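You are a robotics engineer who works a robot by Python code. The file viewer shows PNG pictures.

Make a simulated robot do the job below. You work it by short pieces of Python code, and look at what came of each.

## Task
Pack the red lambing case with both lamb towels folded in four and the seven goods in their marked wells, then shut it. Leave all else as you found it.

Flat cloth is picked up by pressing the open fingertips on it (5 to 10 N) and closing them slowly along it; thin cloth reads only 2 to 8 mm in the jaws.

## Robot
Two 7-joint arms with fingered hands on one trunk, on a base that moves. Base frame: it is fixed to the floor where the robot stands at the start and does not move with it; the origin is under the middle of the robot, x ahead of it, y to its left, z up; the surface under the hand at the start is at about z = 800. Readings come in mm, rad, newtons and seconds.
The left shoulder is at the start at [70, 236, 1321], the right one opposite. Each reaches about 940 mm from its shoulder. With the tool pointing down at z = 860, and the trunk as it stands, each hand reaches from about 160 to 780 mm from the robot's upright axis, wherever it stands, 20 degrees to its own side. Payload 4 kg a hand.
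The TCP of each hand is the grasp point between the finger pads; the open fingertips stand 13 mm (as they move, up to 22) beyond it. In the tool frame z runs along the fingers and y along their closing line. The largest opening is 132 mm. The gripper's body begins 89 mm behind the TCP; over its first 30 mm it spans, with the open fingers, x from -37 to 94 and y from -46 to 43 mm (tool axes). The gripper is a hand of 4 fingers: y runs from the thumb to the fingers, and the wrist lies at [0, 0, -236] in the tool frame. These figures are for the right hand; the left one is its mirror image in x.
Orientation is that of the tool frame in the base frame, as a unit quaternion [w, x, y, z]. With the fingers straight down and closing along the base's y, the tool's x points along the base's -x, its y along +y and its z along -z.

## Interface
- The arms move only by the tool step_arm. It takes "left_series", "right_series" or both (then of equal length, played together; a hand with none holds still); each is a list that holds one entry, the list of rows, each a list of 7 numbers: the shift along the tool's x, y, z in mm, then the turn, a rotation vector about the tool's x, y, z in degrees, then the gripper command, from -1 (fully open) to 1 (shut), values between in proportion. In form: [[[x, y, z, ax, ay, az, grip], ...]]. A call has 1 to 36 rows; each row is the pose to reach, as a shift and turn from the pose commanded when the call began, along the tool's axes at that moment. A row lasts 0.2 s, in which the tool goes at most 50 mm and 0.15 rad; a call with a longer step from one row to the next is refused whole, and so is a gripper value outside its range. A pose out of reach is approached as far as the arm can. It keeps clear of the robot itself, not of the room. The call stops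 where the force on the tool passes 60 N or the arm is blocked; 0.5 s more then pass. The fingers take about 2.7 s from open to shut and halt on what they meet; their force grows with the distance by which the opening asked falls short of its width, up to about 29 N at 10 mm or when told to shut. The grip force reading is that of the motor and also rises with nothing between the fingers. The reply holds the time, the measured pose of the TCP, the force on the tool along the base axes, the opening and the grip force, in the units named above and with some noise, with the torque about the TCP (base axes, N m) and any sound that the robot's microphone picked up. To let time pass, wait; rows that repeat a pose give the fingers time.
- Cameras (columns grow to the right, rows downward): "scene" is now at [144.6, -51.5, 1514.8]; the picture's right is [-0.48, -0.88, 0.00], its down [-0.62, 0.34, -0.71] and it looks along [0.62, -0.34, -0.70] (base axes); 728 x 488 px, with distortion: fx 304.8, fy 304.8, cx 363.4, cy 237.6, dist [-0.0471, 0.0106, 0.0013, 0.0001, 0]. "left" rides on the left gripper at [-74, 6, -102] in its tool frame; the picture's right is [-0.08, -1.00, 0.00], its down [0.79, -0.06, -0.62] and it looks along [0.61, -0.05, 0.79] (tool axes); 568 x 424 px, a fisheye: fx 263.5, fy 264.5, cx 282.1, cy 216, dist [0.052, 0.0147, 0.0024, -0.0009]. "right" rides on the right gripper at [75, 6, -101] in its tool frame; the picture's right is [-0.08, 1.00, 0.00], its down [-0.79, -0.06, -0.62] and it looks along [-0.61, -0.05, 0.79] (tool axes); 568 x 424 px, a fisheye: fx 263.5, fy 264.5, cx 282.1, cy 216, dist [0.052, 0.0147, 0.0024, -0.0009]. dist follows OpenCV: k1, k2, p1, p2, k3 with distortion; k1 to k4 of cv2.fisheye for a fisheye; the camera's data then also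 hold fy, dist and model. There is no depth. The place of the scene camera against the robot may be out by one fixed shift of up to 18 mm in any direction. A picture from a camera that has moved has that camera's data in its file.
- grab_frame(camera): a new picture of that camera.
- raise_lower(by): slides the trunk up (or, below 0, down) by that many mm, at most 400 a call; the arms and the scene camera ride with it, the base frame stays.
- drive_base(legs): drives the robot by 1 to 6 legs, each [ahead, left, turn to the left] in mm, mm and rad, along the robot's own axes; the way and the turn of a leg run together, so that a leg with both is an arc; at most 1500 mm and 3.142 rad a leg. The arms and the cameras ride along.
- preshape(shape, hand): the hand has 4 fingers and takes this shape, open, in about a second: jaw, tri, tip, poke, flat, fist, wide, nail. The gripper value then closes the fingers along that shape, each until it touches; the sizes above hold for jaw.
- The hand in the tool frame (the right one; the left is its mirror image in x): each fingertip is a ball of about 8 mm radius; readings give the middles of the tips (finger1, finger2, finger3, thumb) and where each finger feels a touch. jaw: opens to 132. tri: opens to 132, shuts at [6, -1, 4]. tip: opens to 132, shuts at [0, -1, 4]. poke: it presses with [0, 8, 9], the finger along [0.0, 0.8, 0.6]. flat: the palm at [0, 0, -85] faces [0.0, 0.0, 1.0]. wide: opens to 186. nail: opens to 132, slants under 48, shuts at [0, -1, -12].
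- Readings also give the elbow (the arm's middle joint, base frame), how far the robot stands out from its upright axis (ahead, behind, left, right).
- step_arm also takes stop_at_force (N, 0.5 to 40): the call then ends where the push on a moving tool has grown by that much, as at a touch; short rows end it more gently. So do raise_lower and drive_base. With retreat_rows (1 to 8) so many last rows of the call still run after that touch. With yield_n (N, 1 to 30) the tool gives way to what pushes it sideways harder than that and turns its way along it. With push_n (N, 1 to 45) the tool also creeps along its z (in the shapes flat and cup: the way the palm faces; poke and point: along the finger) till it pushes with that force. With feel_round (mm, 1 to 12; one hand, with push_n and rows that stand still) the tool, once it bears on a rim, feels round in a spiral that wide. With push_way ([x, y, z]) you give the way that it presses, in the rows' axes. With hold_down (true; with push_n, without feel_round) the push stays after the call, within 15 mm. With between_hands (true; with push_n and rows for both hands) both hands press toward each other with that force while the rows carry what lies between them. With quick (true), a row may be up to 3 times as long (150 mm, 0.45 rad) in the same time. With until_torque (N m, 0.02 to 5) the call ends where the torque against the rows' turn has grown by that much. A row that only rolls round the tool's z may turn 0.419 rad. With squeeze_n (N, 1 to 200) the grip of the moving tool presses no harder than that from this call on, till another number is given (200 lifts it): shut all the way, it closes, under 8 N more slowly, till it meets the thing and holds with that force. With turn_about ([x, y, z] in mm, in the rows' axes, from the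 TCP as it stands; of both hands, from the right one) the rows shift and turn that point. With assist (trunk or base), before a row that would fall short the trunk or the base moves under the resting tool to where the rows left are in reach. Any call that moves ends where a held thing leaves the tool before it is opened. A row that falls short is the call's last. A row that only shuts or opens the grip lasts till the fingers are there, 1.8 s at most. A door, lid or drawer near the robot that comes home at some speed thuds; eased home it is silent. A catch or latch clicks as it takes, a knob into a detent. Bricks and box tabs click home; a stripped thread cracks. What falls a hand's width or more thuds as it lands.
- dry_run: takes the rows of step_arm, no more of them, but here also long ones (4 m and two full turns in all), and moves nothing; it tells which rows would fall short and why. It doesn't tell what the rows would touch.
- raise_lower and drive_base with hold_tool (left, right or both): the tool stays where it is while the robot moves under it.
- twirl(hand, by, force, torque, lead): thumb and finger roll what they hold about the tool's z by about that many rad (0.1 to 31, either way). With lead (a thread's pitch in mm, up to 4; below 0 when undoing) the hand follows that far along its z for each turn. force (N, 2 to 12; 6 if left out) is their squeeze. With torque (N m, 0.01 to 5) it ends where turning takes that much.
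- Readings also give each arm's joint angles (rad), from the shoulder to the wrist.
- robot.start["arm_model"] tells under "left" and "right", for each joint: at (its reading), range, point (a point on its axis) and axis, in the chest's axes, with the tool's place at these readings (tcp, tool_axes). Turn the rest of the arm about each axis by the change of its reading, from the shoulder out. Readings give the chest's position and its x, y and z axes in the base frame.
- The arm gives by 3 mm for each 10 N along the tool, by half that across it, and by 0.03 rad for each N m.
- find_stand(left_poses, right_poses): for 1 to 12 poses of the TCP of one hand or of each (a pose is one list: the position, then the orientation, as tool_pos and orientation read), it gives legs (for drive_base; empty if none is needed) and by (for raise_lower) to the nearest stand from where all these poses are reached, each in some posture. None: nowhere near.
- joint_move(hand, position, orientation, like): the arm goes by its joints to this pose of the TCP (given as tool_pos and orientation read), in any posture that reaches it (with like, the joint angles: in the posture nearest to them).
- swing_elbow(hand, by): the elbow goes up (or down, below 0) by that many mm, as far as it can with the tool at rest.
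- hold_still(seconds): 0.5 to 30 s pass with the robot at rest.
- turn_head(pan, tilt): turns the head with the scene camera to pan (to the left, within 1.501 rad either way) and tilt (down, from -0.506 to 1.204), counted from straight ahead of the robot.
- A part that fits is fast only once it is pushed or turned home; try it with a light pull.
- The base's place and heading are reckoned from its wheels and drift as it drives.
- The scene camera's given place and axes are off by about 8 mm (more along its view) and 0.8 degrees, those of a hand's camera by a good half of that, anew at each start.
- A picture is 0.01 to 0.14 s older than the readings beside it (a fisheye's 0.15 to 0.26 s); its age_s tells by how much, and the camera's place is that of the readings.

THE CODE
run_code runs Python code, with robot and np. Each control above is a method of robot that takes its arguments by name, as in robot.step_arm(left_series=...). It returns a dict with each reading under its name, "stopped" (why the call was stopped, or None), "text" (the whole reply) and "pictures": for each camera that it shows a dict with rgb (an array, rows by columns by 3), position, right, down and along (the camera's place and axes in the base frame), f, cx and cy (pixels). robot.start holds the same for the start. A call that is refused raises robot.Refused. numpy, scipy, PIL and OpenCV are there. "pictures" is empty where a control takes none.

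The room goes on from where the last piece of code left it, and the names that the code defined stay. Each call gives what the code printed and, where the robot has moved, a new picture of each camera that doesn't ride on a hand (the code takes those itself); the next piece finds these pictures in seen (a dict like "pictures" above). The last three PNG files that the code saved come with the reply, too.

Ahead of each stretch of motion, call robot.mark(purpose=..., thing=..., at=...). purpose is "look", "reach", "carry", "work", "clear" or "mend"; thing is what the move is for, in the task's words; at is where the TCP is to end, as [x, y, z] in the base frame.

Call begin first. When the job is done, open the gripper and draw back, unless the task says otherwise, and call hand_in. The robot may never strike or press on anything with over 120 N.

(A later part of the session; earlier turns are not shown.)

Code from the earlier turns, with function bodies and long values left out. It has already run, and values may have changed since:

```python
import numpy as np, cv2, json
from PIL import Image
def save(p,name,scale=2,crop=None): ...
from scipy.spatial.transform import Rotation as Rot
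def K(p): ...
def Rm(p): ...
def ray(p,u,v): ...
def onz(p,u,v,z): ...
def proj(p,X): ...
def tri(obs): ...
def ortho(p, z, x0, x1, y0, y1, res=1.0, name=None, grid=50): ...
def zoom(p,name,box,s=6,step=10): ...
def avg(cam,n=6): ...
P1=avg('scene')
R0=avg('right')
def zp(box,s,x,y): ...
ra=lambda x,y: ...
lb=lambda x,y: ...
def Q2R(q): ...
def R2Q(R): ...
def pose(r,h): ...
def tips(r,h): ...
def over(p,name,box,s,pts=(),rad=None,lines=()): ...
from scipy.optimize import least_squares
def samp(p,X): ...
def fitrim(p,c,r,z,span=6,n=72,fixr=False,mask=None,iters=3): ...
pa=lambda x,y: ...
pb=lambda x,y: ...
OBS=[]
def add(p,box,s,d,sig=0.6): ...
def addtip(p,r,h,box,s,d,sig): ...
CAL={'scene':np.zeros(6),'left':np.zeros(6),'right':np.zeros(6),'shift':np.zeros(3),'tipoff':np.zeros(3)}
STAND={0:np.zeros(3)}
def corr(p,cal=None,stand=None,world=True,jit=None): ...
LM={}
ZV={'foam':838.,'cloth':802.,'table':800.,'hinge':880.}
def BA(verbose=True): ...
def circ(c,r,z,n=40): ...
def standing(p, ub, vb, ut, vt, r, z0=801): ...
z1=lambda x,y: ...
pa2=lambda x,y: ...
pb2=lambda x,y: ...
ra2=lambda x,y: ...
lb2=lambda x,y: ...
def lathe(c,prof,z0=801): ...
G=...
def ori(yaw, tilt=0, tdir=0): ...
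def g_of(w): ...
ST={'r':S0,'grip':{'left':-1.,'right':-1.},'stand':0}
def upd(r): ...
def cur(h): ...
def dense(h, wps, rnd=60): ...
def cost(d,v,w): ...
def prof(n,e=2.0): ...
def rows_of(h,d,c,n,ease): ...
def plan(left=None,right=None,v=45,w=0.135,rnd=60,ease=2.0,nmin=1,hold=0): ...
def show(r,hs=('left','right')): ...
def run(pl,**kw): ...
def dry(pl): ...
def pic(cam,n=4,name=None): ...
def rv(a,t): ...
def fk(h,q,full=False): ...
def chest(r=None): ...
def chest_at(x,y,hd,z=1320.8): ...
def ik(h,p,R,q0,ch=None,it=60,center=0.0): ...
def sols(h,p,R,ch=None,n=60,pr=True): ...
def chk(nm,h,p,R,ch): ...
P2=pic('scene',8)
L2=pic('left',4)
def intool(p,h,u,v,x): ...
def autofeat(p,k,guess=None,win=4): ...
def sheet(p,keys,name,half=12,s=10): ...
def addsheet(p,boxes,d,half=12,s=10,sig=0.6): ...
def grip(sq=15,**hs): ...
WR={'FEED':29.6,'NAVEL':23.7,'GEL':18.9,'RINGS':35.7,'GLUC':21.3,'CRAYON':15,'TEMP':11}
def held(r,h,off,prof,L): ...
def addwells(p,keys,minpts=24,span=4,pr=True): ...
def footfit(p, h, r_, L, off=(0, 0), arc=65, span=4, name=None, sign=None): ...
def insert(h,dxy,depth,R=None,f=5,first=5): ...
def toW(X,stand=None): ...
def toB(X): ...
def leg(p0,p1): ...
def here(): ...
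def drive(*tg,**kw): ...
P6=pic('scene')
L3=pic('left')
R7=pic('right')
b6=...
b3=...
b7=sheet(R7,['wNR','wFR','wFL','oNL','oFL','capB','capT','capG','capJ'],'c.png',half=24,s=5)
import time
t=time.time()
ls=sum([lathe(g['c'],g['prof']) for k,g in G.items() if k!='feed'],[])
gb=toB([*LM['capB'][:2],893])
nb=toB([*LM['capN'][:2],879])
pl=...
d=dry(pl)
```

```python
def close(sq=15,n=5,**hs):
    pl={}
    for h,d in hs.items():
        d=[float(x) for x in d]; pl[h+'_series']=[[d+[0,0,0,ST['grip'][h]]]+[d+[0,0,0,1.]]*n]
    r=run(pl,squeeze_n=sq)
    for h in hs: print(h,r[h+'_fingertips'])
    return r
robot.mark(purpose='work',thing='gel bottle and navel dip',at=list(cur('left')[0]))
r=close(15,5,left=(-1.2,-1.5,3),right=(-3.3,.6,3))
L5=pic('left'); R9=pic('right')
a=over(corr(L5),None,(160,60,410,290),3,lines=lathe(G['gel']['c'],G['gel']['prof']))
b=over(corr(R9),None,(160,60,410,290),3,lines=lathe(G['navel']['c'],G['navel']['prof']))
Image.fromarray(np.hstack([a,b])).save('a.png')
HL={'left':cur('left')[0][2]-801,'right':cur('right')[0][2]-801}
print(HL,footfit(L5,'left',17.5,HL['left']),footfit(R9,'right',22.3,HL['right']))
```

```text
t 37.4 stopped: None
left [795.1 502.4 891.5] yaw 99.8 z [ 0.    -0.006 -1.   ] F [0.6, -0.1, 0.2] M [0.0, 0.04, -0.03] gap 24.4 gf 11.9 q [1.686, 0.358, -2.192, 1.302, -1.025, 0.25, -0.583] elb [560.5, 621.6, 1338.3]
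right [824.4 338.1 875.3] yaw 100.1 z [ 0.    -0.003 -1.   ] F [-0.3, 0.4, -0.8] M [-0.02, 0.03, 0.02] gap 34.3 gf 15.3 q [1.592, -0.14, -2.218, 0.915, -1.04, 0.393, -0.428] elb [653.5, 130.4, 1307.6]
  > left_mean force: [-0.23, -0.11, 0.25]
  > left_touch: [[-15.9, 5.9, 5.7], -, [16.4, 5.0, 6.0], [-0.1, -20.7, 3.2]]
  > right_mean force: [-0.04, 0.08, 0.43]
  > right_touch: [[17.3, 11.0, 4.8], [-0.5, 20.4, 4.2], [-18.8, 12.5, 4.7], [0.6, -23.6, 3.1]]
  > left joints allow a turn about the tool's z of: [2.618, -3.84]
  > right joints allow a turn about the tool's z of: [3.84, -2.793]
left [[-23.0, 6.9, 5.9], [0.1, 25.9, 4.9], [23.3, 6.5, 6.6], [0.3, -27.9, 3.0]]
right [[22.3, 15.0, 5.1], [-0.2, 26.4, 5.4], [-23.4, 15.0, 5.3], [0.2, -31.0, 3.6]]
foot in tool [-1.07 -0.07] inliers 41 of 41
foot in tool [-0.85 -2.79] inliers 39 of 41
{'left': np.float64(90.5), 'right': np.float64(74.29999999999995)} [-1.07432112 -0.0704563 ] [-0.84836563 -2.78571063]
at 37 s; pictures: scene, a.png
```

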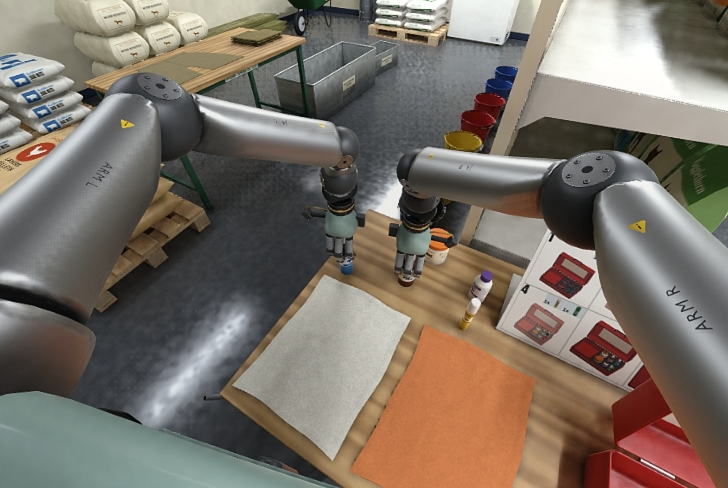

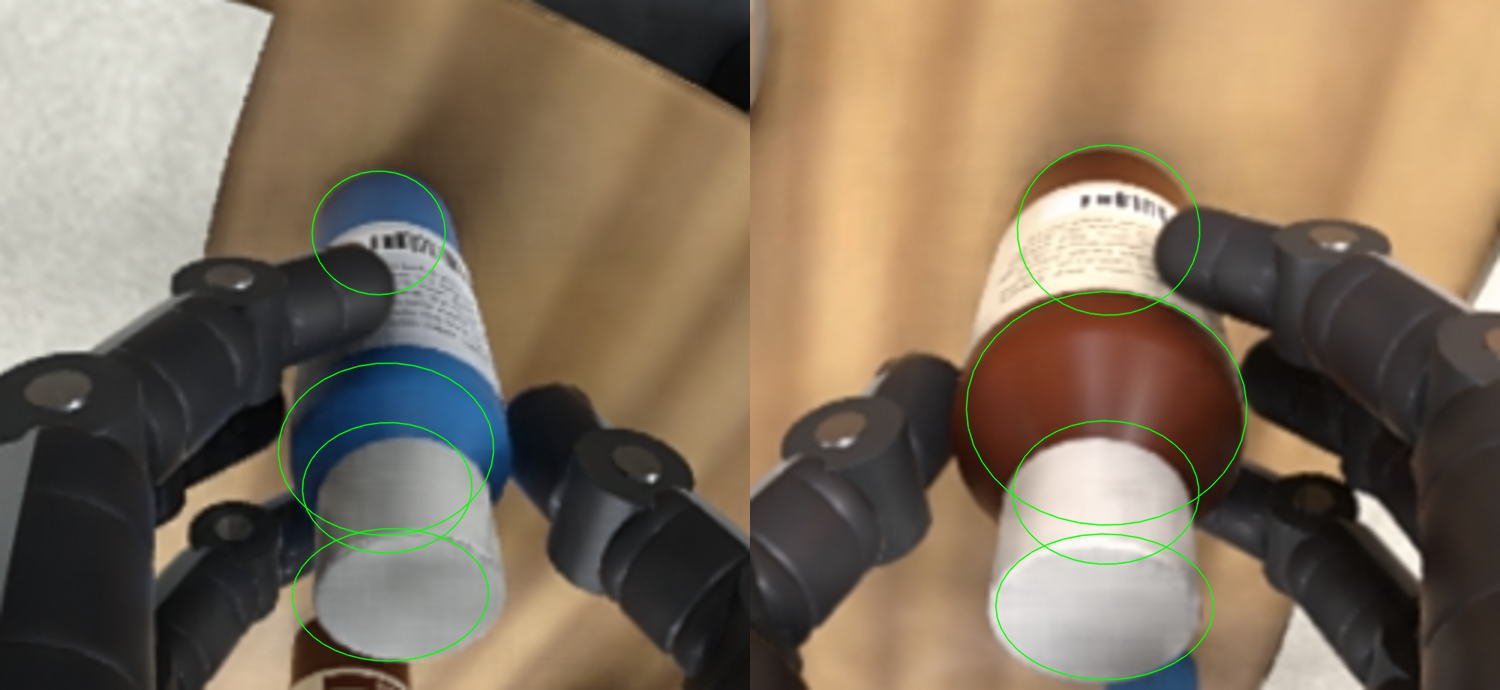

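```python
HO=(LM['hL1']+LM['hR0'])/2; dv=LM['hL1']-LM['hR0']; CH=np.degrees(np.arctan2(-dv[0],dv[1])); U=np.array([np.cos(np.radians(CH)),np.sin(np.radians(CH)),0]); V=np.array([-U[1],U[0],0]); Z=np.array([0,0,1.])
def cw(u,v,z): return np.r_[(HO+U*u+V*v)[:2],z]
def wc(X): X=np.array(X,float); return np.array([(X-HO)@U,(X-HO)@V,X[...,2]]).T
print(HO,CH,{k:wc(LM[k]).round(1).tolist() for k in WR})
def lidframe(a): # a = opening angle; returns direction along the lid and the outward normal
    a=np.radians(a); return -U*np.cos(a)+Z*np.sin(a), U*np.sin(a)+Z*np.cos(a)
def lidlines(a,Ln=226,D=78,Wd=207):
    e,n=lidframe(a); c=lambda s,d,v:HO+e*s+n*d+V*v; L=[]
    for d in(0,D): L.append(np.vstack([np.linspace(c(4,d,Wd),c(Ln,d,Wd),9),np.linspace(c(Ln,d,Wd),c(Ln,d,-Wd),9),np.linspace(c(Ln,d,-Wd),c(4,d,-Wd),9),np.linspace(c(4,d,-Wd),c(4,d,Wd),9)]))
    for s in(4,Ln):
        for v in(Wd,-Wd): L.append(np.linspace(c(s,0,v),c(s,D,v),4))
    return L
ls=lidlines(110)
a=over(corr(P2),None,(430,170,728,370),3,lines=ls); b=over(corr(L2),None,(230,250,380,400),4,lines=ls)
Image.fromarray(np.hstack([a,b])).save('a.png')
a=over(corr(P6),None,(560,320,728,488),4,lines=ls); b=over(corr(R0),None,(200,130,568,354),3,lines=ls)
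Image.fromarray(np.hstack([a,b])).save('b.png')
```

```text
[ 569.45542511 -312.29069688  882.47341059] -6.047642131883088 {'FEED': [-57.1, -29.8, 841.5], 'NAVEL': [-57.1, -102.5, 841.5], 'GEL': [-57.3, -167.6, 841.6], 'RINGS': [-147.0, -37.0, 841.4], 'GLUC': [-152.0, -114.2, 841.5], 'CRAYON': [-122.4, -173.3, 841.6], 'TEMP': [-177.6, -173.3, 841.5]}
at 37 s; pictures: a.png, b.png
```

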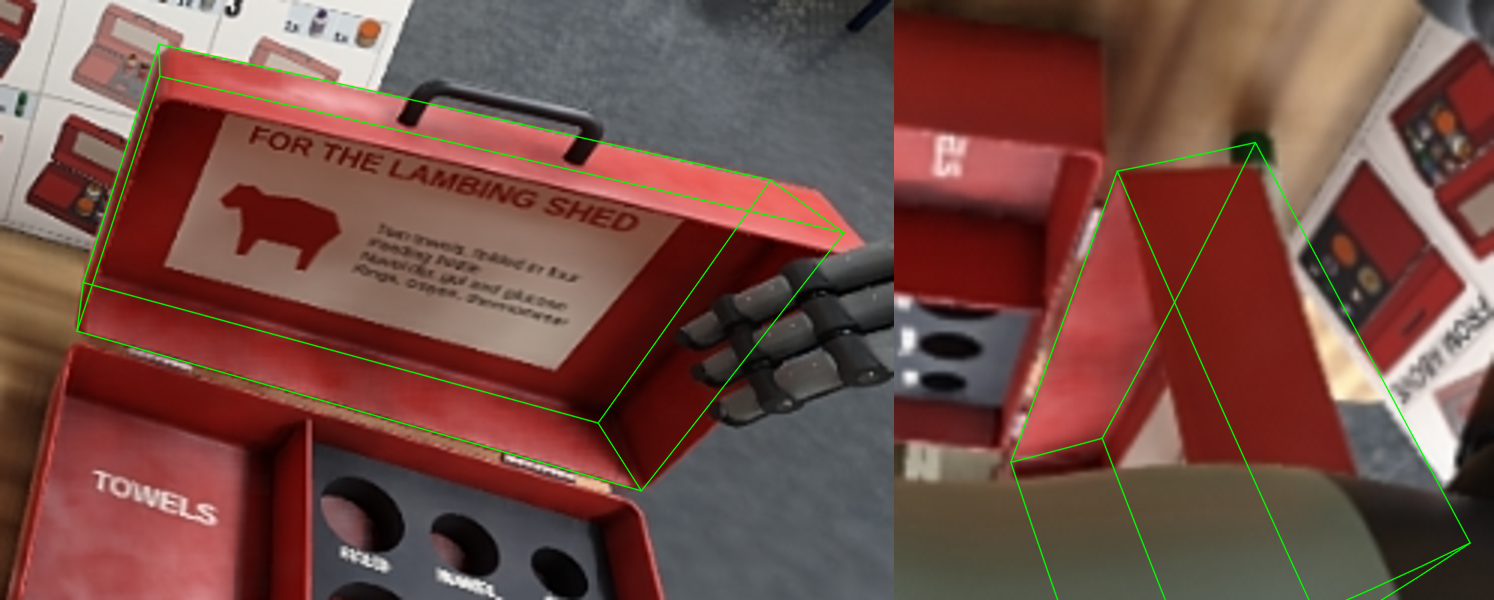

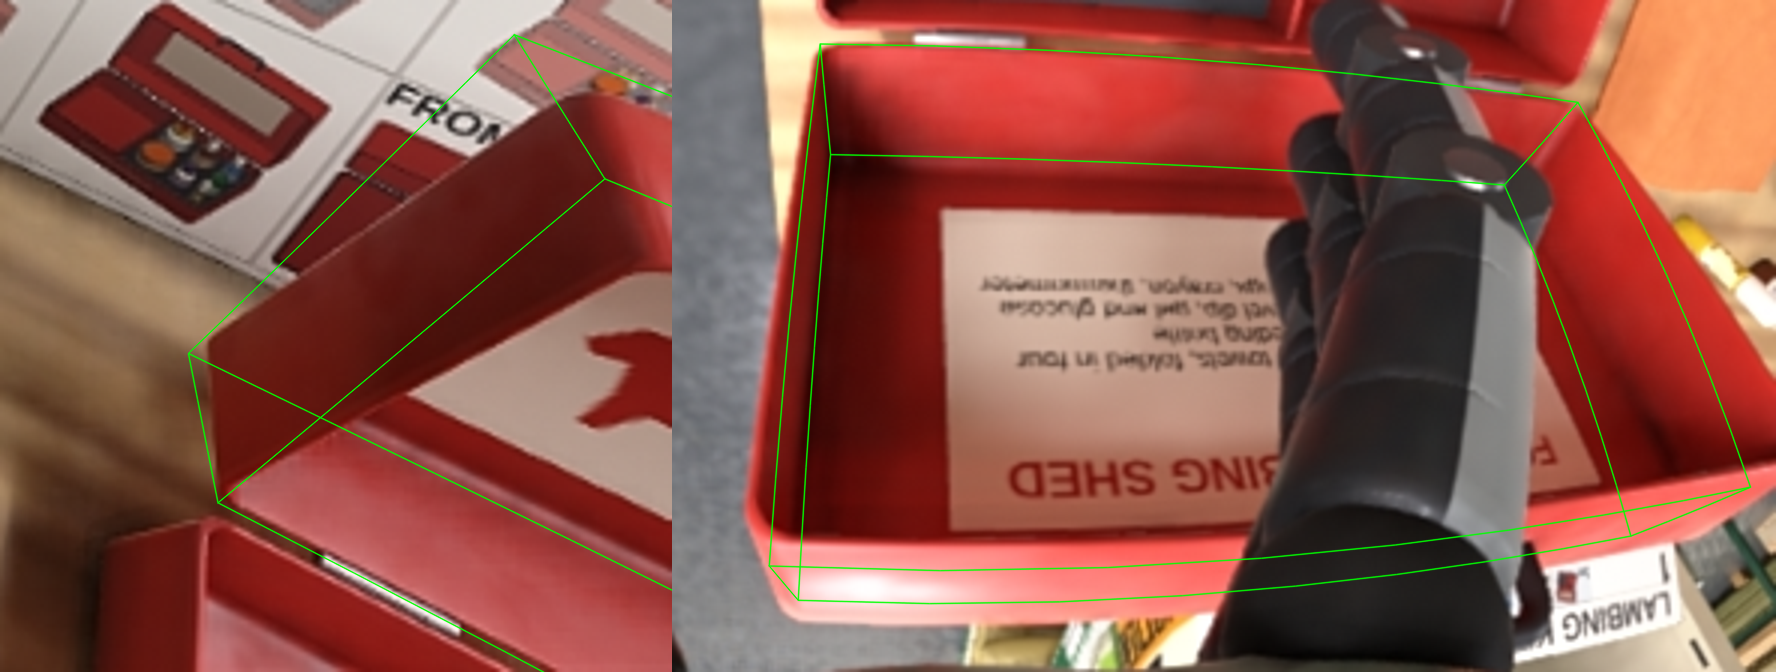

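```python
cs=[(P6,(560,320),4,(645,265),(1,0,1)),(P6,(560,320),4,(583,90),(1,1,1)),(P6,(560,320),4,(208,345),(0,1,1)),(P6,(560,320),4,(222,499),(0,0,1)),
(R0,(200,130),3,(76,537),(1,0,-1)),(R0,(200,130),3,(107,620),(1,1,-1)),(P2,(430,170),3,(160,98),(1,0,1)),(P2,(430,170),3,(165,45),(1,1,1)),(P2,(430,170),3,(807,187),(1,1,-1)),
(L2,(230,250),4,(1122-894,171),(0,0,1)),(L2,(230,250),4,(1258-894,165),(0,1,1))]
cq=[corr(c[0]) for c in cs]
def f(x):
    e,n=lidframe(x[0]); return np.concatenate([proj(q,HO+e*(x[1] if c[4][0] else x[4])+n*(x[2] if c[4][1] else x[5])+V*x[3]*c[4][2])[0]-zp(c[1],c[2],*c[3]) for c,q in zip(cs,cq)])
s=least_squares(f,[102,234,78,207,6,0],loss='soft_l1'); print(s.x.round(1),s.fun.round(1)); LID=s.x
ls=lidlines(LID[0],LID[1],LID[2],LID[3])
a=over(corr(P6),None,(560,320,728,488),4,lines=ls); b=over(corr(R0),None,(200,130,568,354),3,lines=ls)
Image.fromarray(np.hstack([a,b])).save('b.png')
def handsph(h,L=0):
    sg=1 if h=='right' else -1
    S=[((x,y,z),r_) for x in(-23,0,23) for y,z,r_ in((30,5,9),(48,-10,11),(57,-44,13))]+[((0,-30,4),9),((0,-45,-12),11),((0,-58,-42),13),((0,0,-110),55),((0,0,-160),55),((0,0,-230),60),((sg*78,6,-103),22),((-sg*45,0,-125),22)]
    if L: S+=[((0,0,z),25) for z in np.linspace(0,L-20,4)]
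    return np.array([s[0] for s in S],float),np.array([s[1] for s in S],float)
def boxd(X,O,ax,lo,hi):
    c=(X-O)@np.array(ax).T; return np.linalg.norm(np.maximum(0,np.maximum(lo-c,c-hi)),axis=-1)
def lidclear(h,P,R,L=0,a=None):
    C,rad=handsph(h,L); X=P+C@R.T; e,n=lidframe(a or LID[0])
    return float(min((boxd(X,HO,[e,n,V],np.array([0,0,-208]),np.array([LID[1],LID[2],208]))-rad).min(),(boxd(X,HO,[e,n,V],np.array([LID[1],5,-55]),np.array([LID[1]+38,30,55]))-rad).min()))
def drivepath(p0,tg,n=20):
    out=[]; p=np.array(p0,float)
    for t in tg:
        l=leg(p,t)
        for s in np.linspace(0,1,n):
            th=l[2]*s; Vm=np.array([[np.sin(th),-(1-np.cos(th))],[1-np.cos(th),np.sin(th)]])/th if abs(th)>1e-6 else np.eye(2)
            d=Rot.from_euler('z',p[2],degrees=True).apply(np.r_[Vm@np.array(l[:2])*s,0]); out.append([p[0]+d[0],p[1]+d[1],p[2]+np.degrees(th)])
        p=np.array(t,float)
    return np.array(out)
def rf(b,X): return Rot.from_euler('z',b[2],degrees=True).apply(X)+np.r_[b[:2],0]
Bst=[10,-230,-23]
for Xr,Xl in(([370,-190,1035],[430,120,1050]),([340,-170,1035],[430,120,1050])):
    pth=drivepath(here(),[Bst])
    print('right',[round(lidclear('right',rf(b,Xr),ori(b[2]+100),75)) for b in pth]); print('left',[round(lidclear('left',rf(b,Xl),ori(b[2]+100),90)) for b in pth])
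    chk('carry','right',Xr,ori(100),chest_at(0,0,0)); chk('carry','left',Xl,ori(100),chest_at(0,0,0))
print('leg distance',np.hypot(*(pth[:,:2]-[310,-490]).T).min())
B=chest_at(*Bst)
for z in(896,945,1050): chk('GEL','left',[*LM['GEL'][:2],z],ori(84),B); chk('NAVEL','right',[*LM['NAVEL'][:2],z-16],ori(84),B)
```

```text
[100.3 227.7  75.7 206.9   5.2   2.2] [ 2.5 -0.1 -0.2 -1.  -0.3 -0.2 -0.7 -0.3  0.4 -0.1  1.1 -1.3 -0.2 -1.  -0.5  0.2  3.8  1.4 -0.4  0.5  0.3  0.1]
right [120, 82, 47, 24, 28, 22, 2, 13, 25, 38, 52, 67, 83, 101, 119, 139, 159, 181, 206, 236]
left [470, 431, 392, 354, 315, 277, 240, 203, 168, 135, 106, 77, 56, 23, 19, 30, 42, 55, 69, 84]
carry right err 0.0 margin 0.13 [ 2.04  0.77 -2.02  2.39 -1.25  0.15 -0.19] [ 312. -456. 1431.]
carry left err 0.0 margin 0.27 [ 2.04  0.51 -2.    2.12 -1.2   0.25  0.18] [ 355.  381. 1454.]
right [136, 102, 73, 55, 56, 50, 35, 44, 55, 67, 81, 95, 111, 128, 146, 164, 184, 205, 227, 252]
left [470, 431, 392, 354, 315, 277, 240, 203, 168, 135, 106, 77, 56, 23, 19, 30, 42, 55, 69, 84]
carry right err 0.0 margin 0.04 [ 2.04  0.71 -2.    2.48 -1.23  0.13 -0.03] [ 323. -439. 1439.]
carry left err 0.0 margin 0.27 [ 2.04  0.51 -2.    2.12 -1.2   0.25  0.18] [ 355.  381. 1454.]
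leg distance 396.9886648255842
GEL left err 0.0 margin 0.27 [ 1.56 -0.03 -1.96  1.22 -1.2   0.13 -0.  ] [ 468. -208. 1307.]
NAVEL right err 0.0 margin 0.31 [ 1.55  0.02 -1.99  1.32 -1.16  0.09 -0.54] [ 309. -585. 1303.]
GEL left err 0.0 margin 0.27 [ 1.69 -0.02 -1.99  1.31 -1.2   0.23  0.07] [ 469. -204. 1351.]
NAVEL right err 0.0 margin 0.31 [ 1.68  0.03 -2.    1.41 -1.16  0.18 -0.47] [ 308. -588. 1347.]
GEL left err 0.0 margin 0.28 [ 1.95 -0.01 -2.02  1.4  -1.18  0.45  0.14] [ 452. -195. 1438.]
NAVEL right err 0.0 margin 0.31 [ 1.94  0.04 -2.02  1.51 -1.16  0.39 -0.39] [ 290. -585. 1435.]
at 37 s; pictures: b.png
```

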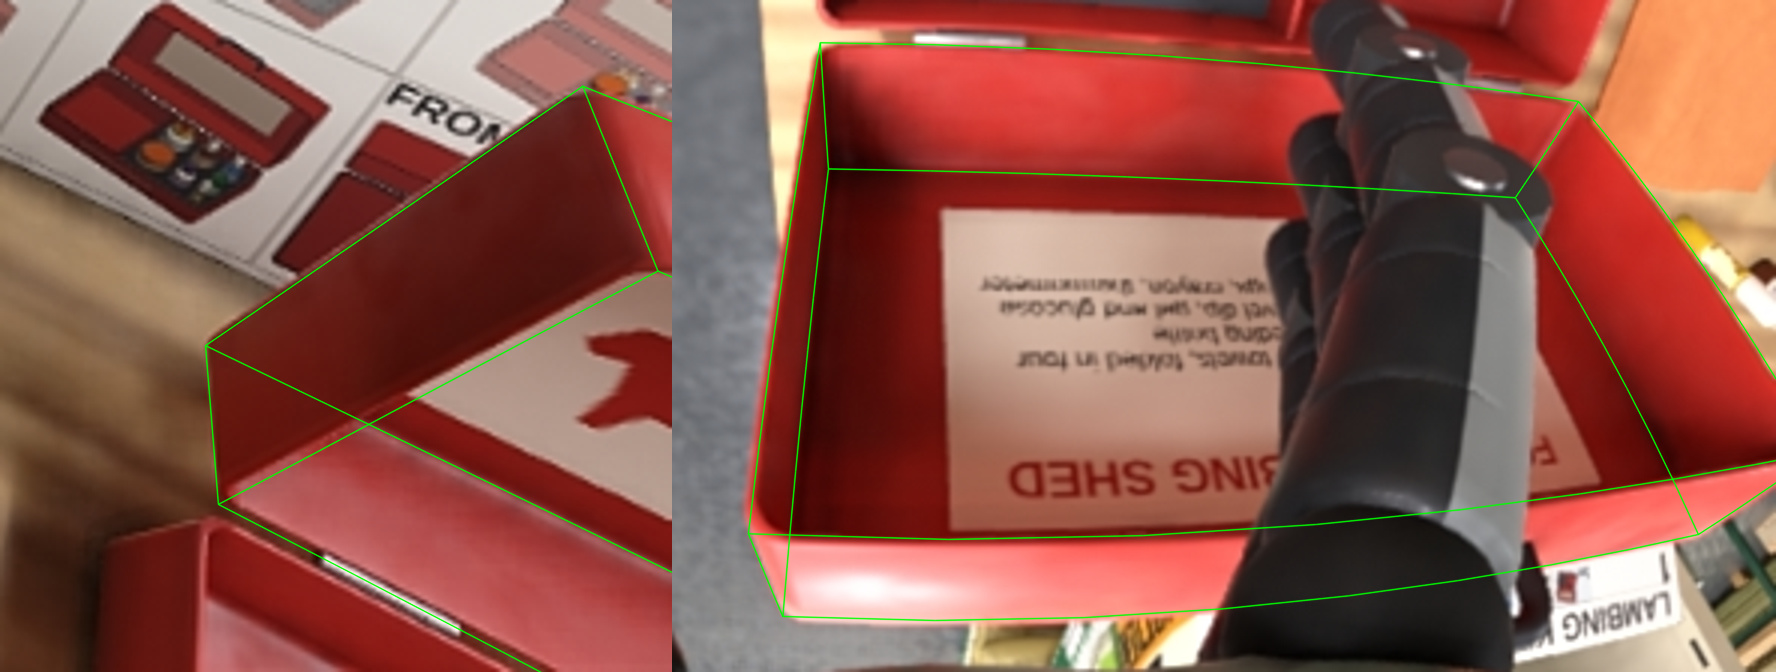

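```python
Xr,Xl=[400,-190,1035],[410,130,1050]
pth=drivepath(here(),[[70,90,-2],Bst],12)
print('right',[round(lidclear('right',rf(b,Xr),ori(b[2]+102),75)) for b in pth]); print('left',[round(lidclear('left',rf(b,Xl),ori(b[2]+102),90)) for b in pth])
b=here(); tr_=toB(rf(b,Xr)); tl_=toB(rf(b,Xl)); print(tr_,tl_)
Pl,_=cur('left'); Pr,_=cur('right')
pl=plan(left=[(Pl+[-5,0,110],),(tl_,ori(111))],right=[(Pr+[-10,0,165],),(toB([700,250,1045]),ori(105)),(tr_,ori(111))],v=42,rnd=60,ease=3); d=dry(pl)
def trace(pl,h):
    P,R=cur(h); return [(P+R@np.array(w[:3]),R@Rot.from_rotvec(np.radians(w[3:6])).as_matrix()) for w in pl[h+'_series'][0]]
print([ (p.round().tolist(),round(lidclear('right',toW(p),R,75))) for p,R in trace(pl,'right')])
print([round(np.linalg.norm(a[0]-b[0])) for a,b in zip(trace(pl,'left'),trace(pl,'right'))])
```

```text
right [130, 106, 83, 63, 49, 44, 50, 65, 70, 69, 77, 91, 91, 94, 98, 103, 110, 119, 128, 140, 152, 166, 184, 211]
left [477, 456, 436, 416, 397, 378, 361, 344, 329, 314, 302, 290, 290, 252, 217, 184, 151, 116, 90, 82, 84, 88, 93, 100]
[ 645.51787042  102.63323832 1035.        ] [ 602.18680108  419.84360768 1050.        ]
14 rows; every row is in reach
left fingertips at the last pose, as now bent (base frame): [[587.0, 438.0, 1043.0], [578.0, 410.0, 1043.0], [604.0, 395.0, 1042.0], [628.0, 429.0, 1045.0]]
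right fingertips at the last pose, as now bent (base frame): [[640.0, 76.0, 1029.0], [620.0, 94.0, 1029.0], [623.0, 119.0, 1029.0], [674.0, 114.0, 1031.0]]
[([824.0, 338.0, 882.0], 389), ([823.0, 338.0, 902.0], 387), ([821.0, 338.0, 936.0], 385), ([818.0, 338.0, 976.0], 383), ([810.0, 334.0, 1015.0], 377), ([786.0, 315.0, 1039.0], 355), ([755.0, 290.0, 1043.0], 325), ([724.0, 264.0, 1044.0], 295), ([699.0, 232.0, 1043.0], 262), ([680.0, 197.0, 1042.0], 225), ([666.0, 159.0, 1039.0], 187), ([655.0, 128.0, 1037.0], 155), ([648.0, 109.0, 1035.0], 136), ([646.0, 103.0, 1035.0], 129)]
[167, 167, 167, 167, 169, 180, 192, 207, 226, 251, 278, 302, 316, 321]
at 37 s; pictures: scene
```

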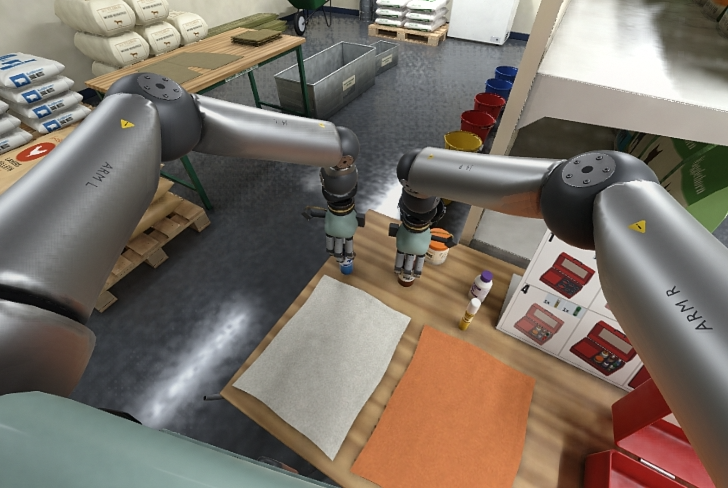

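```python
robot.mark(purpose='carry',thing='gel bottle and navel dip',at=list(tl_))
r=run(pl)
if r['stopped'] is None and min(r['left_gripper_force'],r['right_gripper_force'])>5:
    robot.mark(purpose='carry',thing='gel bottle and navel dip',at=list(rf(Bst,Xl)))
    r=drive([70,90,-2],Bst)
    P7=pic('scene'); L6=pic('left'); R10=pic('right')
    save(L6,'a.png'); save(R10,'b.png')
```

```text
t 41.3 stopped: None
left [ 603.1  419.3 1049.5] yaw 111.2 z [ 0.     0.007 -1.   ] F [-0.1, 0.1, -1.4] M [0.0, -0.01, 0.02] gap 20.2 gf 15.3 q [2.047, 0.557, -1.97, 2.224, -1.227, 0.234, 0.26] elb [499.5, 670.9, 1450.2]
right [ 645.   102.2 1034.3] yaw 110.8 z [-0.003  0.007 -1.   ] F [-0.2, 0.0, -1.5] M [0.04, 0.0, 0.03] gap 33.5 gf 14.8 q [2.037, 0.756, -2.016, 2.307, -1.258, 0.169, -0.267] elb [605.5, -170.7, 1425.0]
  > left_touch: [[-17.3, 2.8, 5.0], [0.2, 17.5, 5.0], [18.3, 4.2, 4.4], [-0.3, -17.2, 3.2]]
  > right_touch: [[17.9, 10.9, 4.6], [-0.1, 21.2, 4.8], [-17.6, 11.1, 5.0], [-0.3, -23.2, 2.9]]
  > left joints allow a turn about the tool's z of: [3.316, -2.793]
  > right joints allow a turn about the tool's z of: [3.142, -2.793]
legs [[-162.438, -127.644, -0.206], [10.743, -327.23, -0.367]] now [   9.8 -221.4  -22.9]
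t 45.2 stopped: None
left [ 432.4 -266.8 1050.5] yaw 78.6 z [ 0.004  0.008 -1.   ] F [-0.3, -0.2, -1.0] M [0.04, 0.01, -0.03] gap 20.2 gf 14.8 q [2.047, 0.557, -1.972, 2.225, -1.227, 0.232, 0.262] elb [479.5, -0.4, 1449.4]
right [ 296.6 -557.2 1034.9] yaw 78.2 z [ 0.002  0.007 -1.   ] F [-0.5, -0.1, -1.2] M [0.0, 0.02, 0.02] gap 33.5 gf 15.1 q [2.037, 0.756, -2.016, 2.306, -1.258, 0.169, -0.269] elb [117.5, -766.5, 1430.0]
  > left_touch: [[-16.6, 4.1, 5.2], [0.2, 17.6, 4.9], [18.4, 4.5, 5.0], [0.7, -17.2, 2.6]]
  > right_touch: [[18.4, 10.9, 5.1], [0.6, 21.3, 4.2], [-18.1, 10.7, 5.8], [-0.3, -23.9, 2.3]]
at 45 s; pictures: scene, a.png, b.png
```

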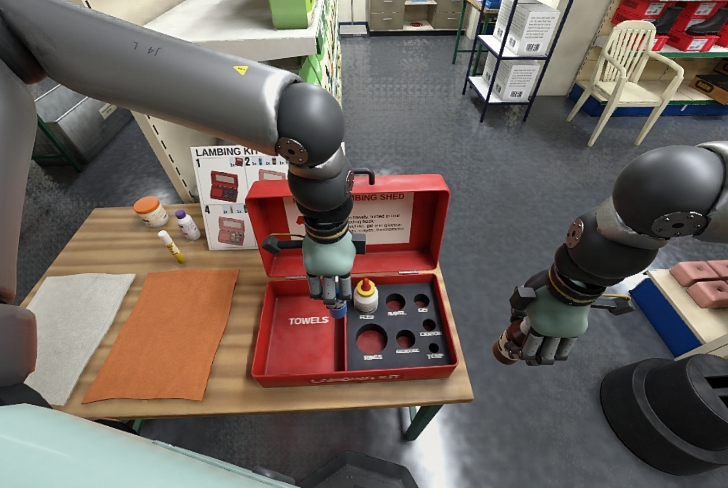

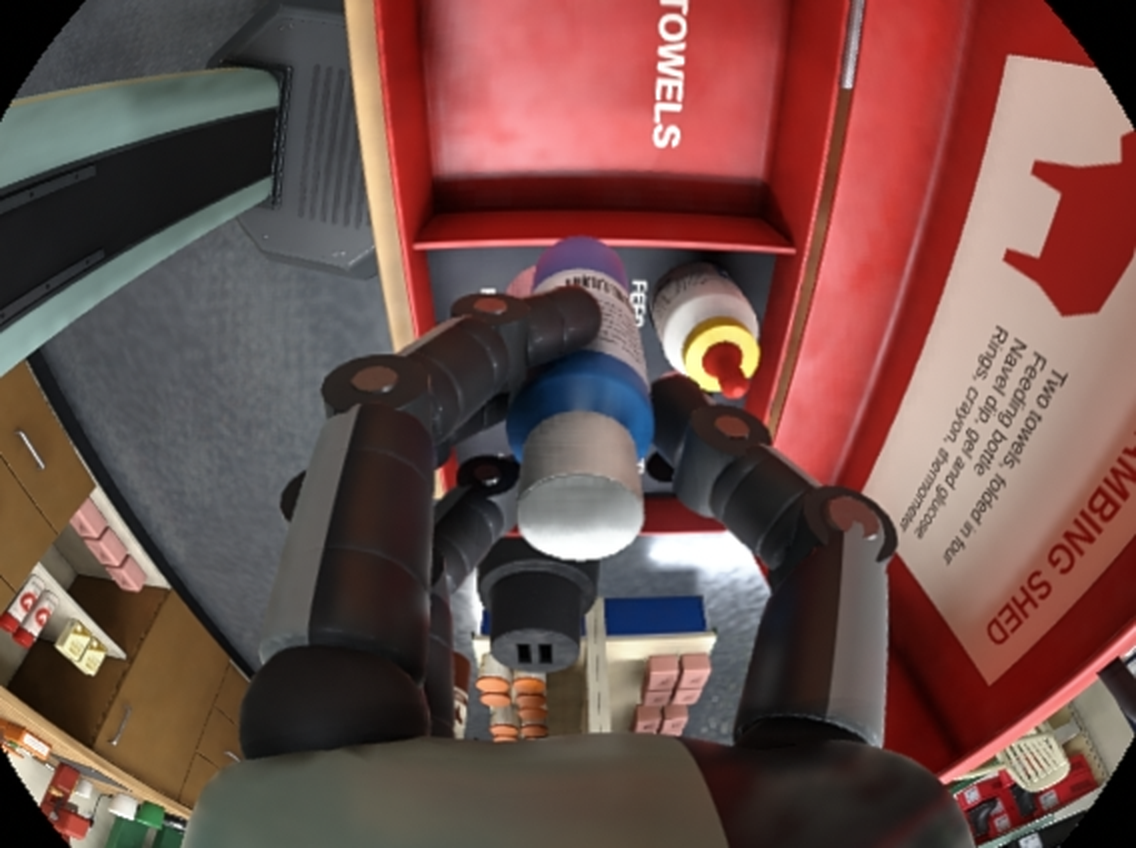

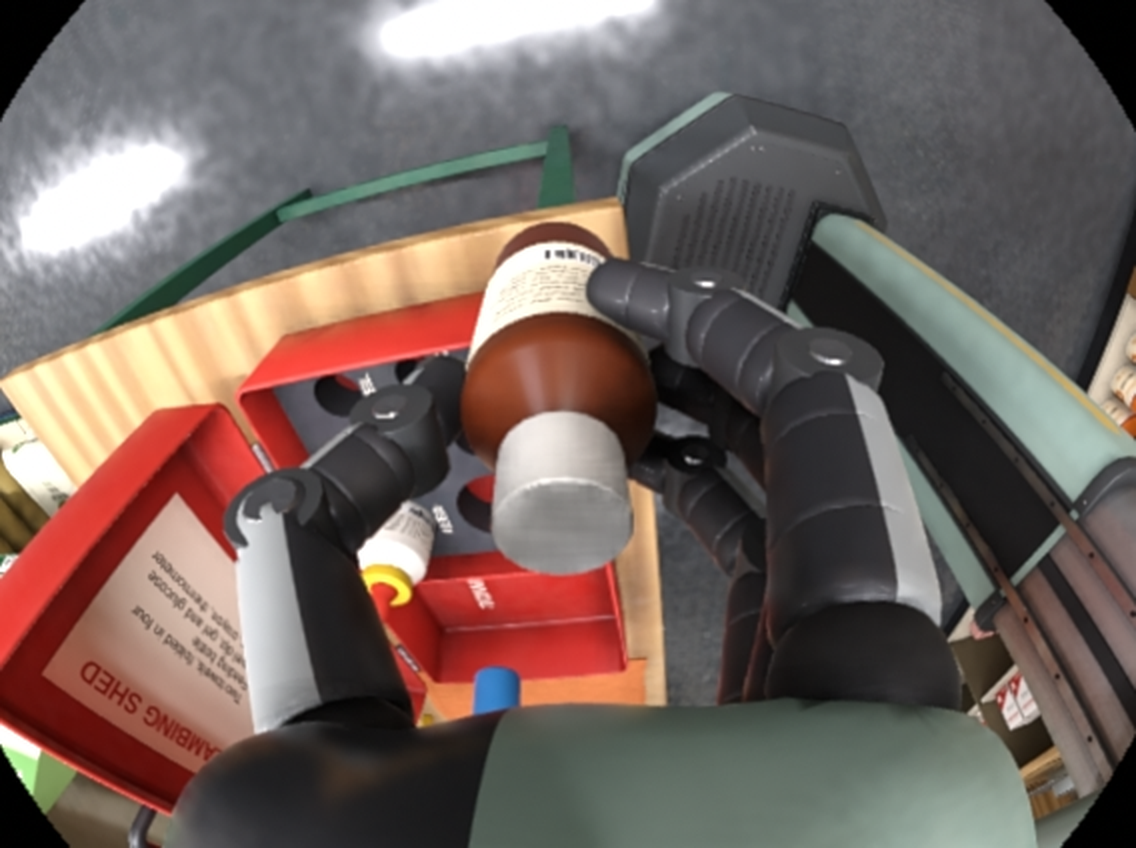

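```python
b7=sheet(P7,['RINGS','GLUC','NAVEL','GEL','CRAYON','TEMP','oNR','oNL','oFR','oFL','wFR','tNR','hR0','hR1','capT','capG','capJ','cardTL'],'a.png',half=15,s=8)
b6=sheet(L6,['hL0','hL1','divB'],'b.png',half=24,s=5)
```

```text
at 45 s; pictures: a.png, b.png
```

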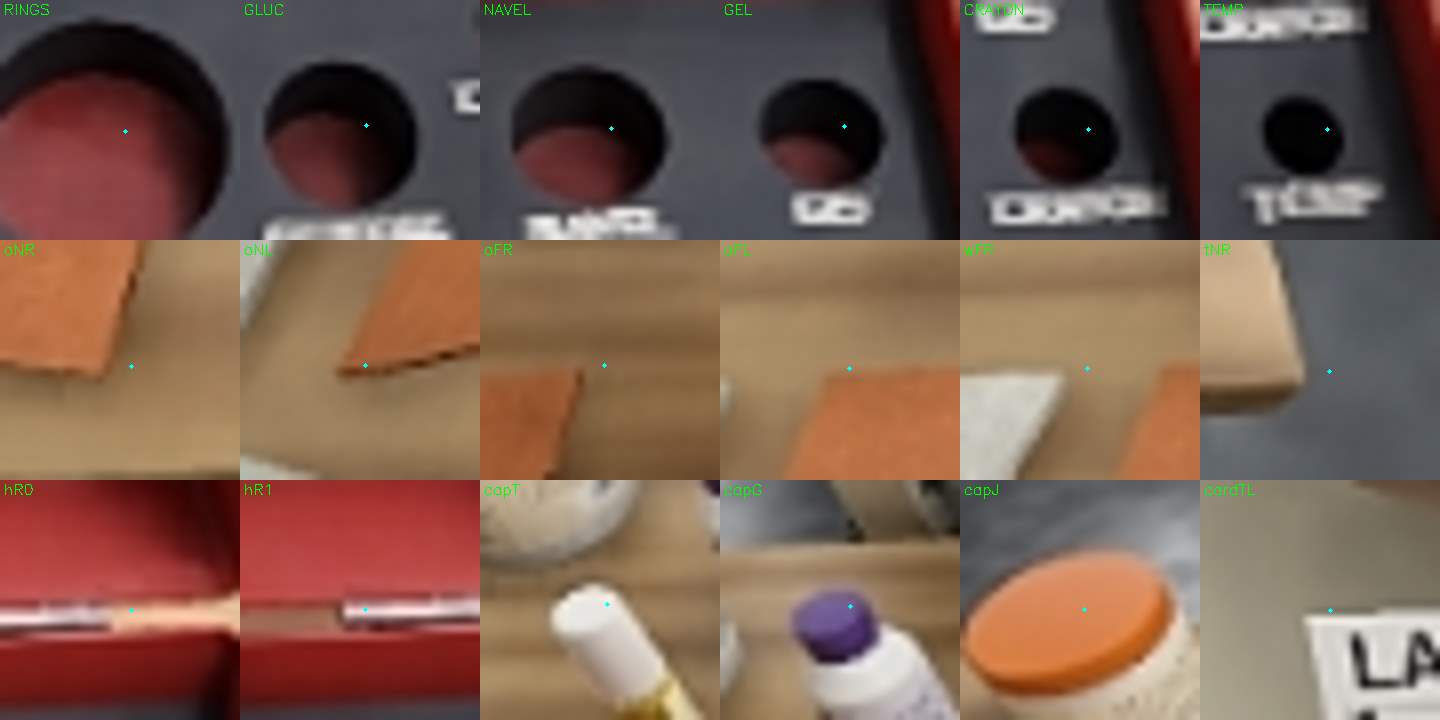

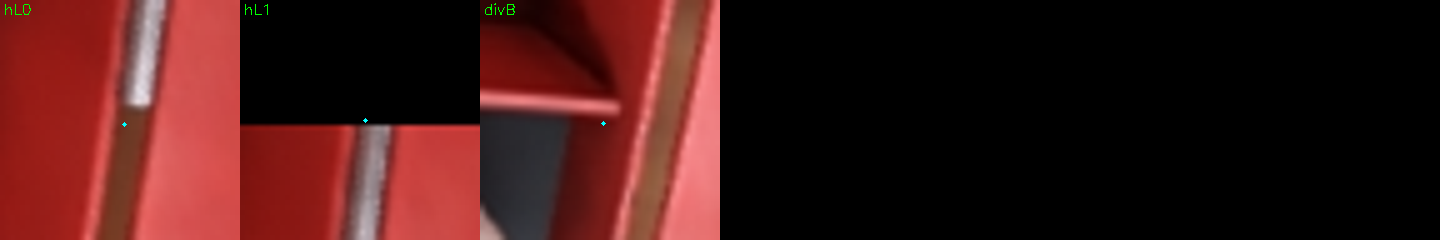

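```python
def localize(stand=None):
    s=ST['stand'] if stand is None else stand; os_=[o for o in OBS if o[0]['stand']==s]
    def f(x):
        st=dict(STAND); st[s]=x; cache={}; res=[]
        for o in os_:
            n=o[0]['name']
            if n not in cache: cache[n]=corr(o[0],CAL,st)
            res.append((proj(cache[n],LM[o[1]])[0]-np.array(o[2:4]))/o[4])
        return np.r_[np.ravel(res),(x-STAND[s])/[30,30,2]]
    r=least_squares(f,STAND[s],loss='soft_l1'); STAND[s]=r.x; print('stand',s,r.x.round(2),'rms',np.sqrt((r.fun**2).mean()).round(2),'here',here().round(1))
addsheet(P7,b7,dict(oNR=(104,375),oNL=(337,375),oFR=(583,368),oFL=(826,373),wFR=(1066,373),tNR=(1304,380),hR0=(109,617),hR1=(344,612),capT=(586,609),capG=(833,612),capJ=(1064,615),cardTL=(1306,618)),half=15,s=8)
addsheet(L6,b6,dict(hL0=(137,106),divB=(618,107)),half=24,s=5,sig=.8)
localize(); addwells(P7,['RINGS','GLUC','NAVEL','GEL','CRAYON','TEMP']); localize()
def touchc(r,h):
    T=[t for t in r[h+'_touch'] if t is not None and not isinstance(t,str)]; T=np.array(T,float)
    f=least_squares(lambda x:np.hypot(*(T[:,:2]-x[:2]).T)-x[2],[0,0,15]); return np.r_[f.x[:2],T[:,2].mean()],f.x[2]
print(ST['r']['left_touch'])
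def inhand(p,h,key,off0=(0,0),arc=60):
    g=G[key]; L=HL[h]; f=footfit(p,h,g['prof'][0][0],L,off0,arc=arc); c,rr=touchc(p['r'],h); print('touch centre',c.round(1),'r',round(rr,1))
    return np.r_[f,L],c
def heldlines(r,h,foot,c,prof):
    p,R=pose(r,h); ax=(c-foot)/np.linalg.norm(c-foot); a=np.cross(ax,[0,1,0]); a/=np.linalg.norm(a); b=np.cross(ax,a); t=np.linspace(0,2*np.pi,40)[:,None]
    return [p+(foot+ax*hh+rr*(np.cos(t)*a+np.sin(t)*b))@R.T for rr,hh in prof]
G['gel']['prof']=[(17.5,0),(17.5,92),(13,108),(13,126.2)]; G['navel']['prof']=[(22.3,0),(22.3,78),(13,101),(13,120.4)]
fL,cL=inhand(L6,'left','gel'); fR,cR=inhand(R10,'right','navel',(0,-2))
a=over(corr(L6,world=False),None,(200,90,370,290),4,lines=heldlines(L6['r'],'left',fL,cL,G['gel']['prof']))
b=over(corr(R10,world=False),None,(200,90,370,290),4,lines=heldlines(R10['r'],'right',fR,cR,G['navel']['prof']))
Image.fromarray(np.hstack([a,b])).save('a.png')
```

```text
stand 2 [ 5.75 -1.73  0.13] rms 1.24 here [  10.1 -226.9  -23. ]
RINGS offset [-1.02  0.52] n 50 med 0.47
GLUC offset [-1.18  1.21] n 62 med 0.43
NAVEL offset [-0.96  1.03] n 61 med 0.29
GEL offset [-1.14  1.36] n 60 med 0.3
CRAYON offset [-0.99  0.69] n 63 med 0.3
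TEMP offset [-0.8   0.97] n 67 med 0.3
stand 2 [ 6.28 -3.03  0.21] rms 1.19 here [  10.6 -228.2  -22.9]
[[-16.6, 4.1, 5.2], [0.2, 17.6, 4.9], [18.4, 4.5, 5.0], [0.7, -17.2, 2.6]]
foot in tool [ 0.48 -2.38] inliers 27 of 41
touch centre [1.  0.3 4.4] r 17.7
foot in tool [-1.24 -1.94] inliers 41 of 41
touch centre [ 0.2 -1.5  4.4] r 22.3
at 45 s; pictures: a.png
```

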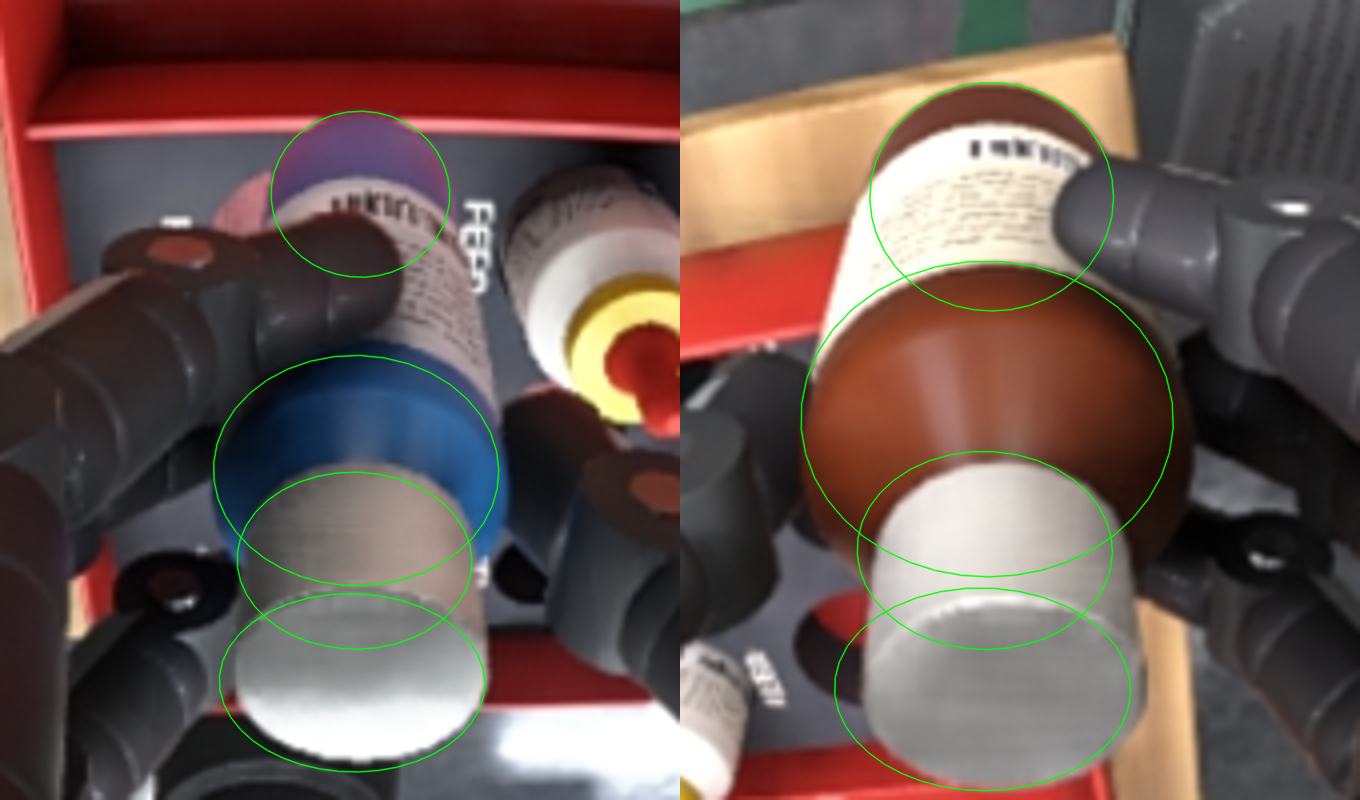

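```python
def upright(yaw,ax):
    # hand orientation that stands the tool-frame axis ax straight down
    ax=np.array(ax,float); ax/=np.linalg.norm(ax); v=np.cross(ax,[0,0,1]); return ori(yaw-STAND[ST['stand']][2])@Rot.from_rotvec(v).as_matrix()
def hoverpos(k,foot,R,gap=11): return toB([*LM[k][:2],ZV['foam']+gap])-R@foot
Rg=upright(84,[-0.002,-0.015,1]); tg=hoverpos('GEL',fL,Rg); print(tg)
pl=plan(left=[(np.r_[tg[:2],1048],Rg),(tg,)],v=36,rnd=50,ease=2.5); d=dry(pl)
print([round(lidclear('left',toW(p),R,90)) for p,R in trace(pl,'left')])
robot.mark(purpose='carry',thing='gel bottle',at=list(tg))
r=run(pl)
def align(h,key,well,others,off0,arc=60,sign=None,nm='a.png',span=3.5):
    p=pic(h); n0=len(OBS); o=addwells(p,others); del OBS[n0:]
    g=G[key]; f=footfit(p,h,g['prof'][0][0],HL[h],off0,arc=arc,sign=sign,span=span); P,R=cur(h); foot=toW(P+R@np.r_[f,HL[h]])
    w=LM[well][:2]+(np.median(list(o.values()),0) if o else 0); print('foot',foot.round(1),'well',w.round(1),'move',(w-foot[:2]).round(1))
    ls=[circ(foot,g['prof'][0][0],foot[2]),circ(w,WR[well],ZV['foam'])]+[circ(LM[k][:2]+w-LM[well][:2],WR[k],ZV['foam']) for k in others]
    q=corr(p); a=over(q,None,(110,10,460,270),2,lines=ls); uv=proj(q,foot)[0].astype(int); bx_=(uv[0]-43,uv[1]-45,uv[0]+44,uv[1]+20)
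    b=over(q,None,bx_,8); c=over(q,None,bx_,8,lines=ls[:2])
    ps=pic('scene'); q=corr(ps); uv=proj(q,foot)[0].astype(int); e=over(q,None,(uv[0]-35,uv[1]-32,uv[0]+35,uv[1]+20),10,lines=ls)
    Image.fromarray(np.vstack([np.hstack([a,b]),np.hstack([e,c])])).save(nm); return w-foot[:2],p
dxy,L7=align('left','gel','GEL',['NAVEL','GLUC','CRAYON','TEMP','RINGS'],fL[:2])
```

```text
[ 486.65852607 -470.90099856  943.05399874]
11 rows; every row is in reach
left fingertips at the last pose, as now bent (base frame): [[484.0, -448.0, 937.0], [462.0, -469.0, 937.0], [478.0, -494.0, 937.0], [510.0, -474.0, 939.0]]
[98, 90, 77, 65, 52, 40, 26, 16, 10, 6, 5]
t 48.0 stopped: None
left [ 486.2 -469.5  940.5] yaw 83.7 z [-0.014  0.001 -1.   ] F [-0.4, 0.4, -1.6] M [0.0, 0.02, 0.02] gap 20.2 gf 14.7 q [1.747, -0.024, -2.063, 1.356, -1.115, 0.286, 0.124] elb [463.8, -201.5, 1364.6]
  > left_touch: [[-16.2, 4.1, 5.0], [-0.1, 18.2, 4.7], [18.1, 3.8, 4.9], [-0.1, -17.3, 2.5]]
  > right_touch: [[18.2, 10.7, 4.8], [0.2, 21.2, 5.3], [-17.8, 10.6, 5.3], [0.0, -23.7, 3.0]]
  > left joints allow a turn about the tool's z of: [3.491, -2.967]
NAVEL offset [ 3.51 -0.47] n 69 med 0.48
GLUC offset [ 3.17 -0.7 ] n 72 med 0.34
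CRAYON offset [ 3.36 -0.62] n 68 med 0.13
TEMP offset [ 3.61 -0.61] n 64 med 0.11
foot in tool [ 1.21 -1.93] inliers 31 of 41
foot [ 493.9 -472.1  850. ] well [ 498.2 -473.5] move [ 4.3 -1.4]
at 48 s; pictures: scene, a.png
```

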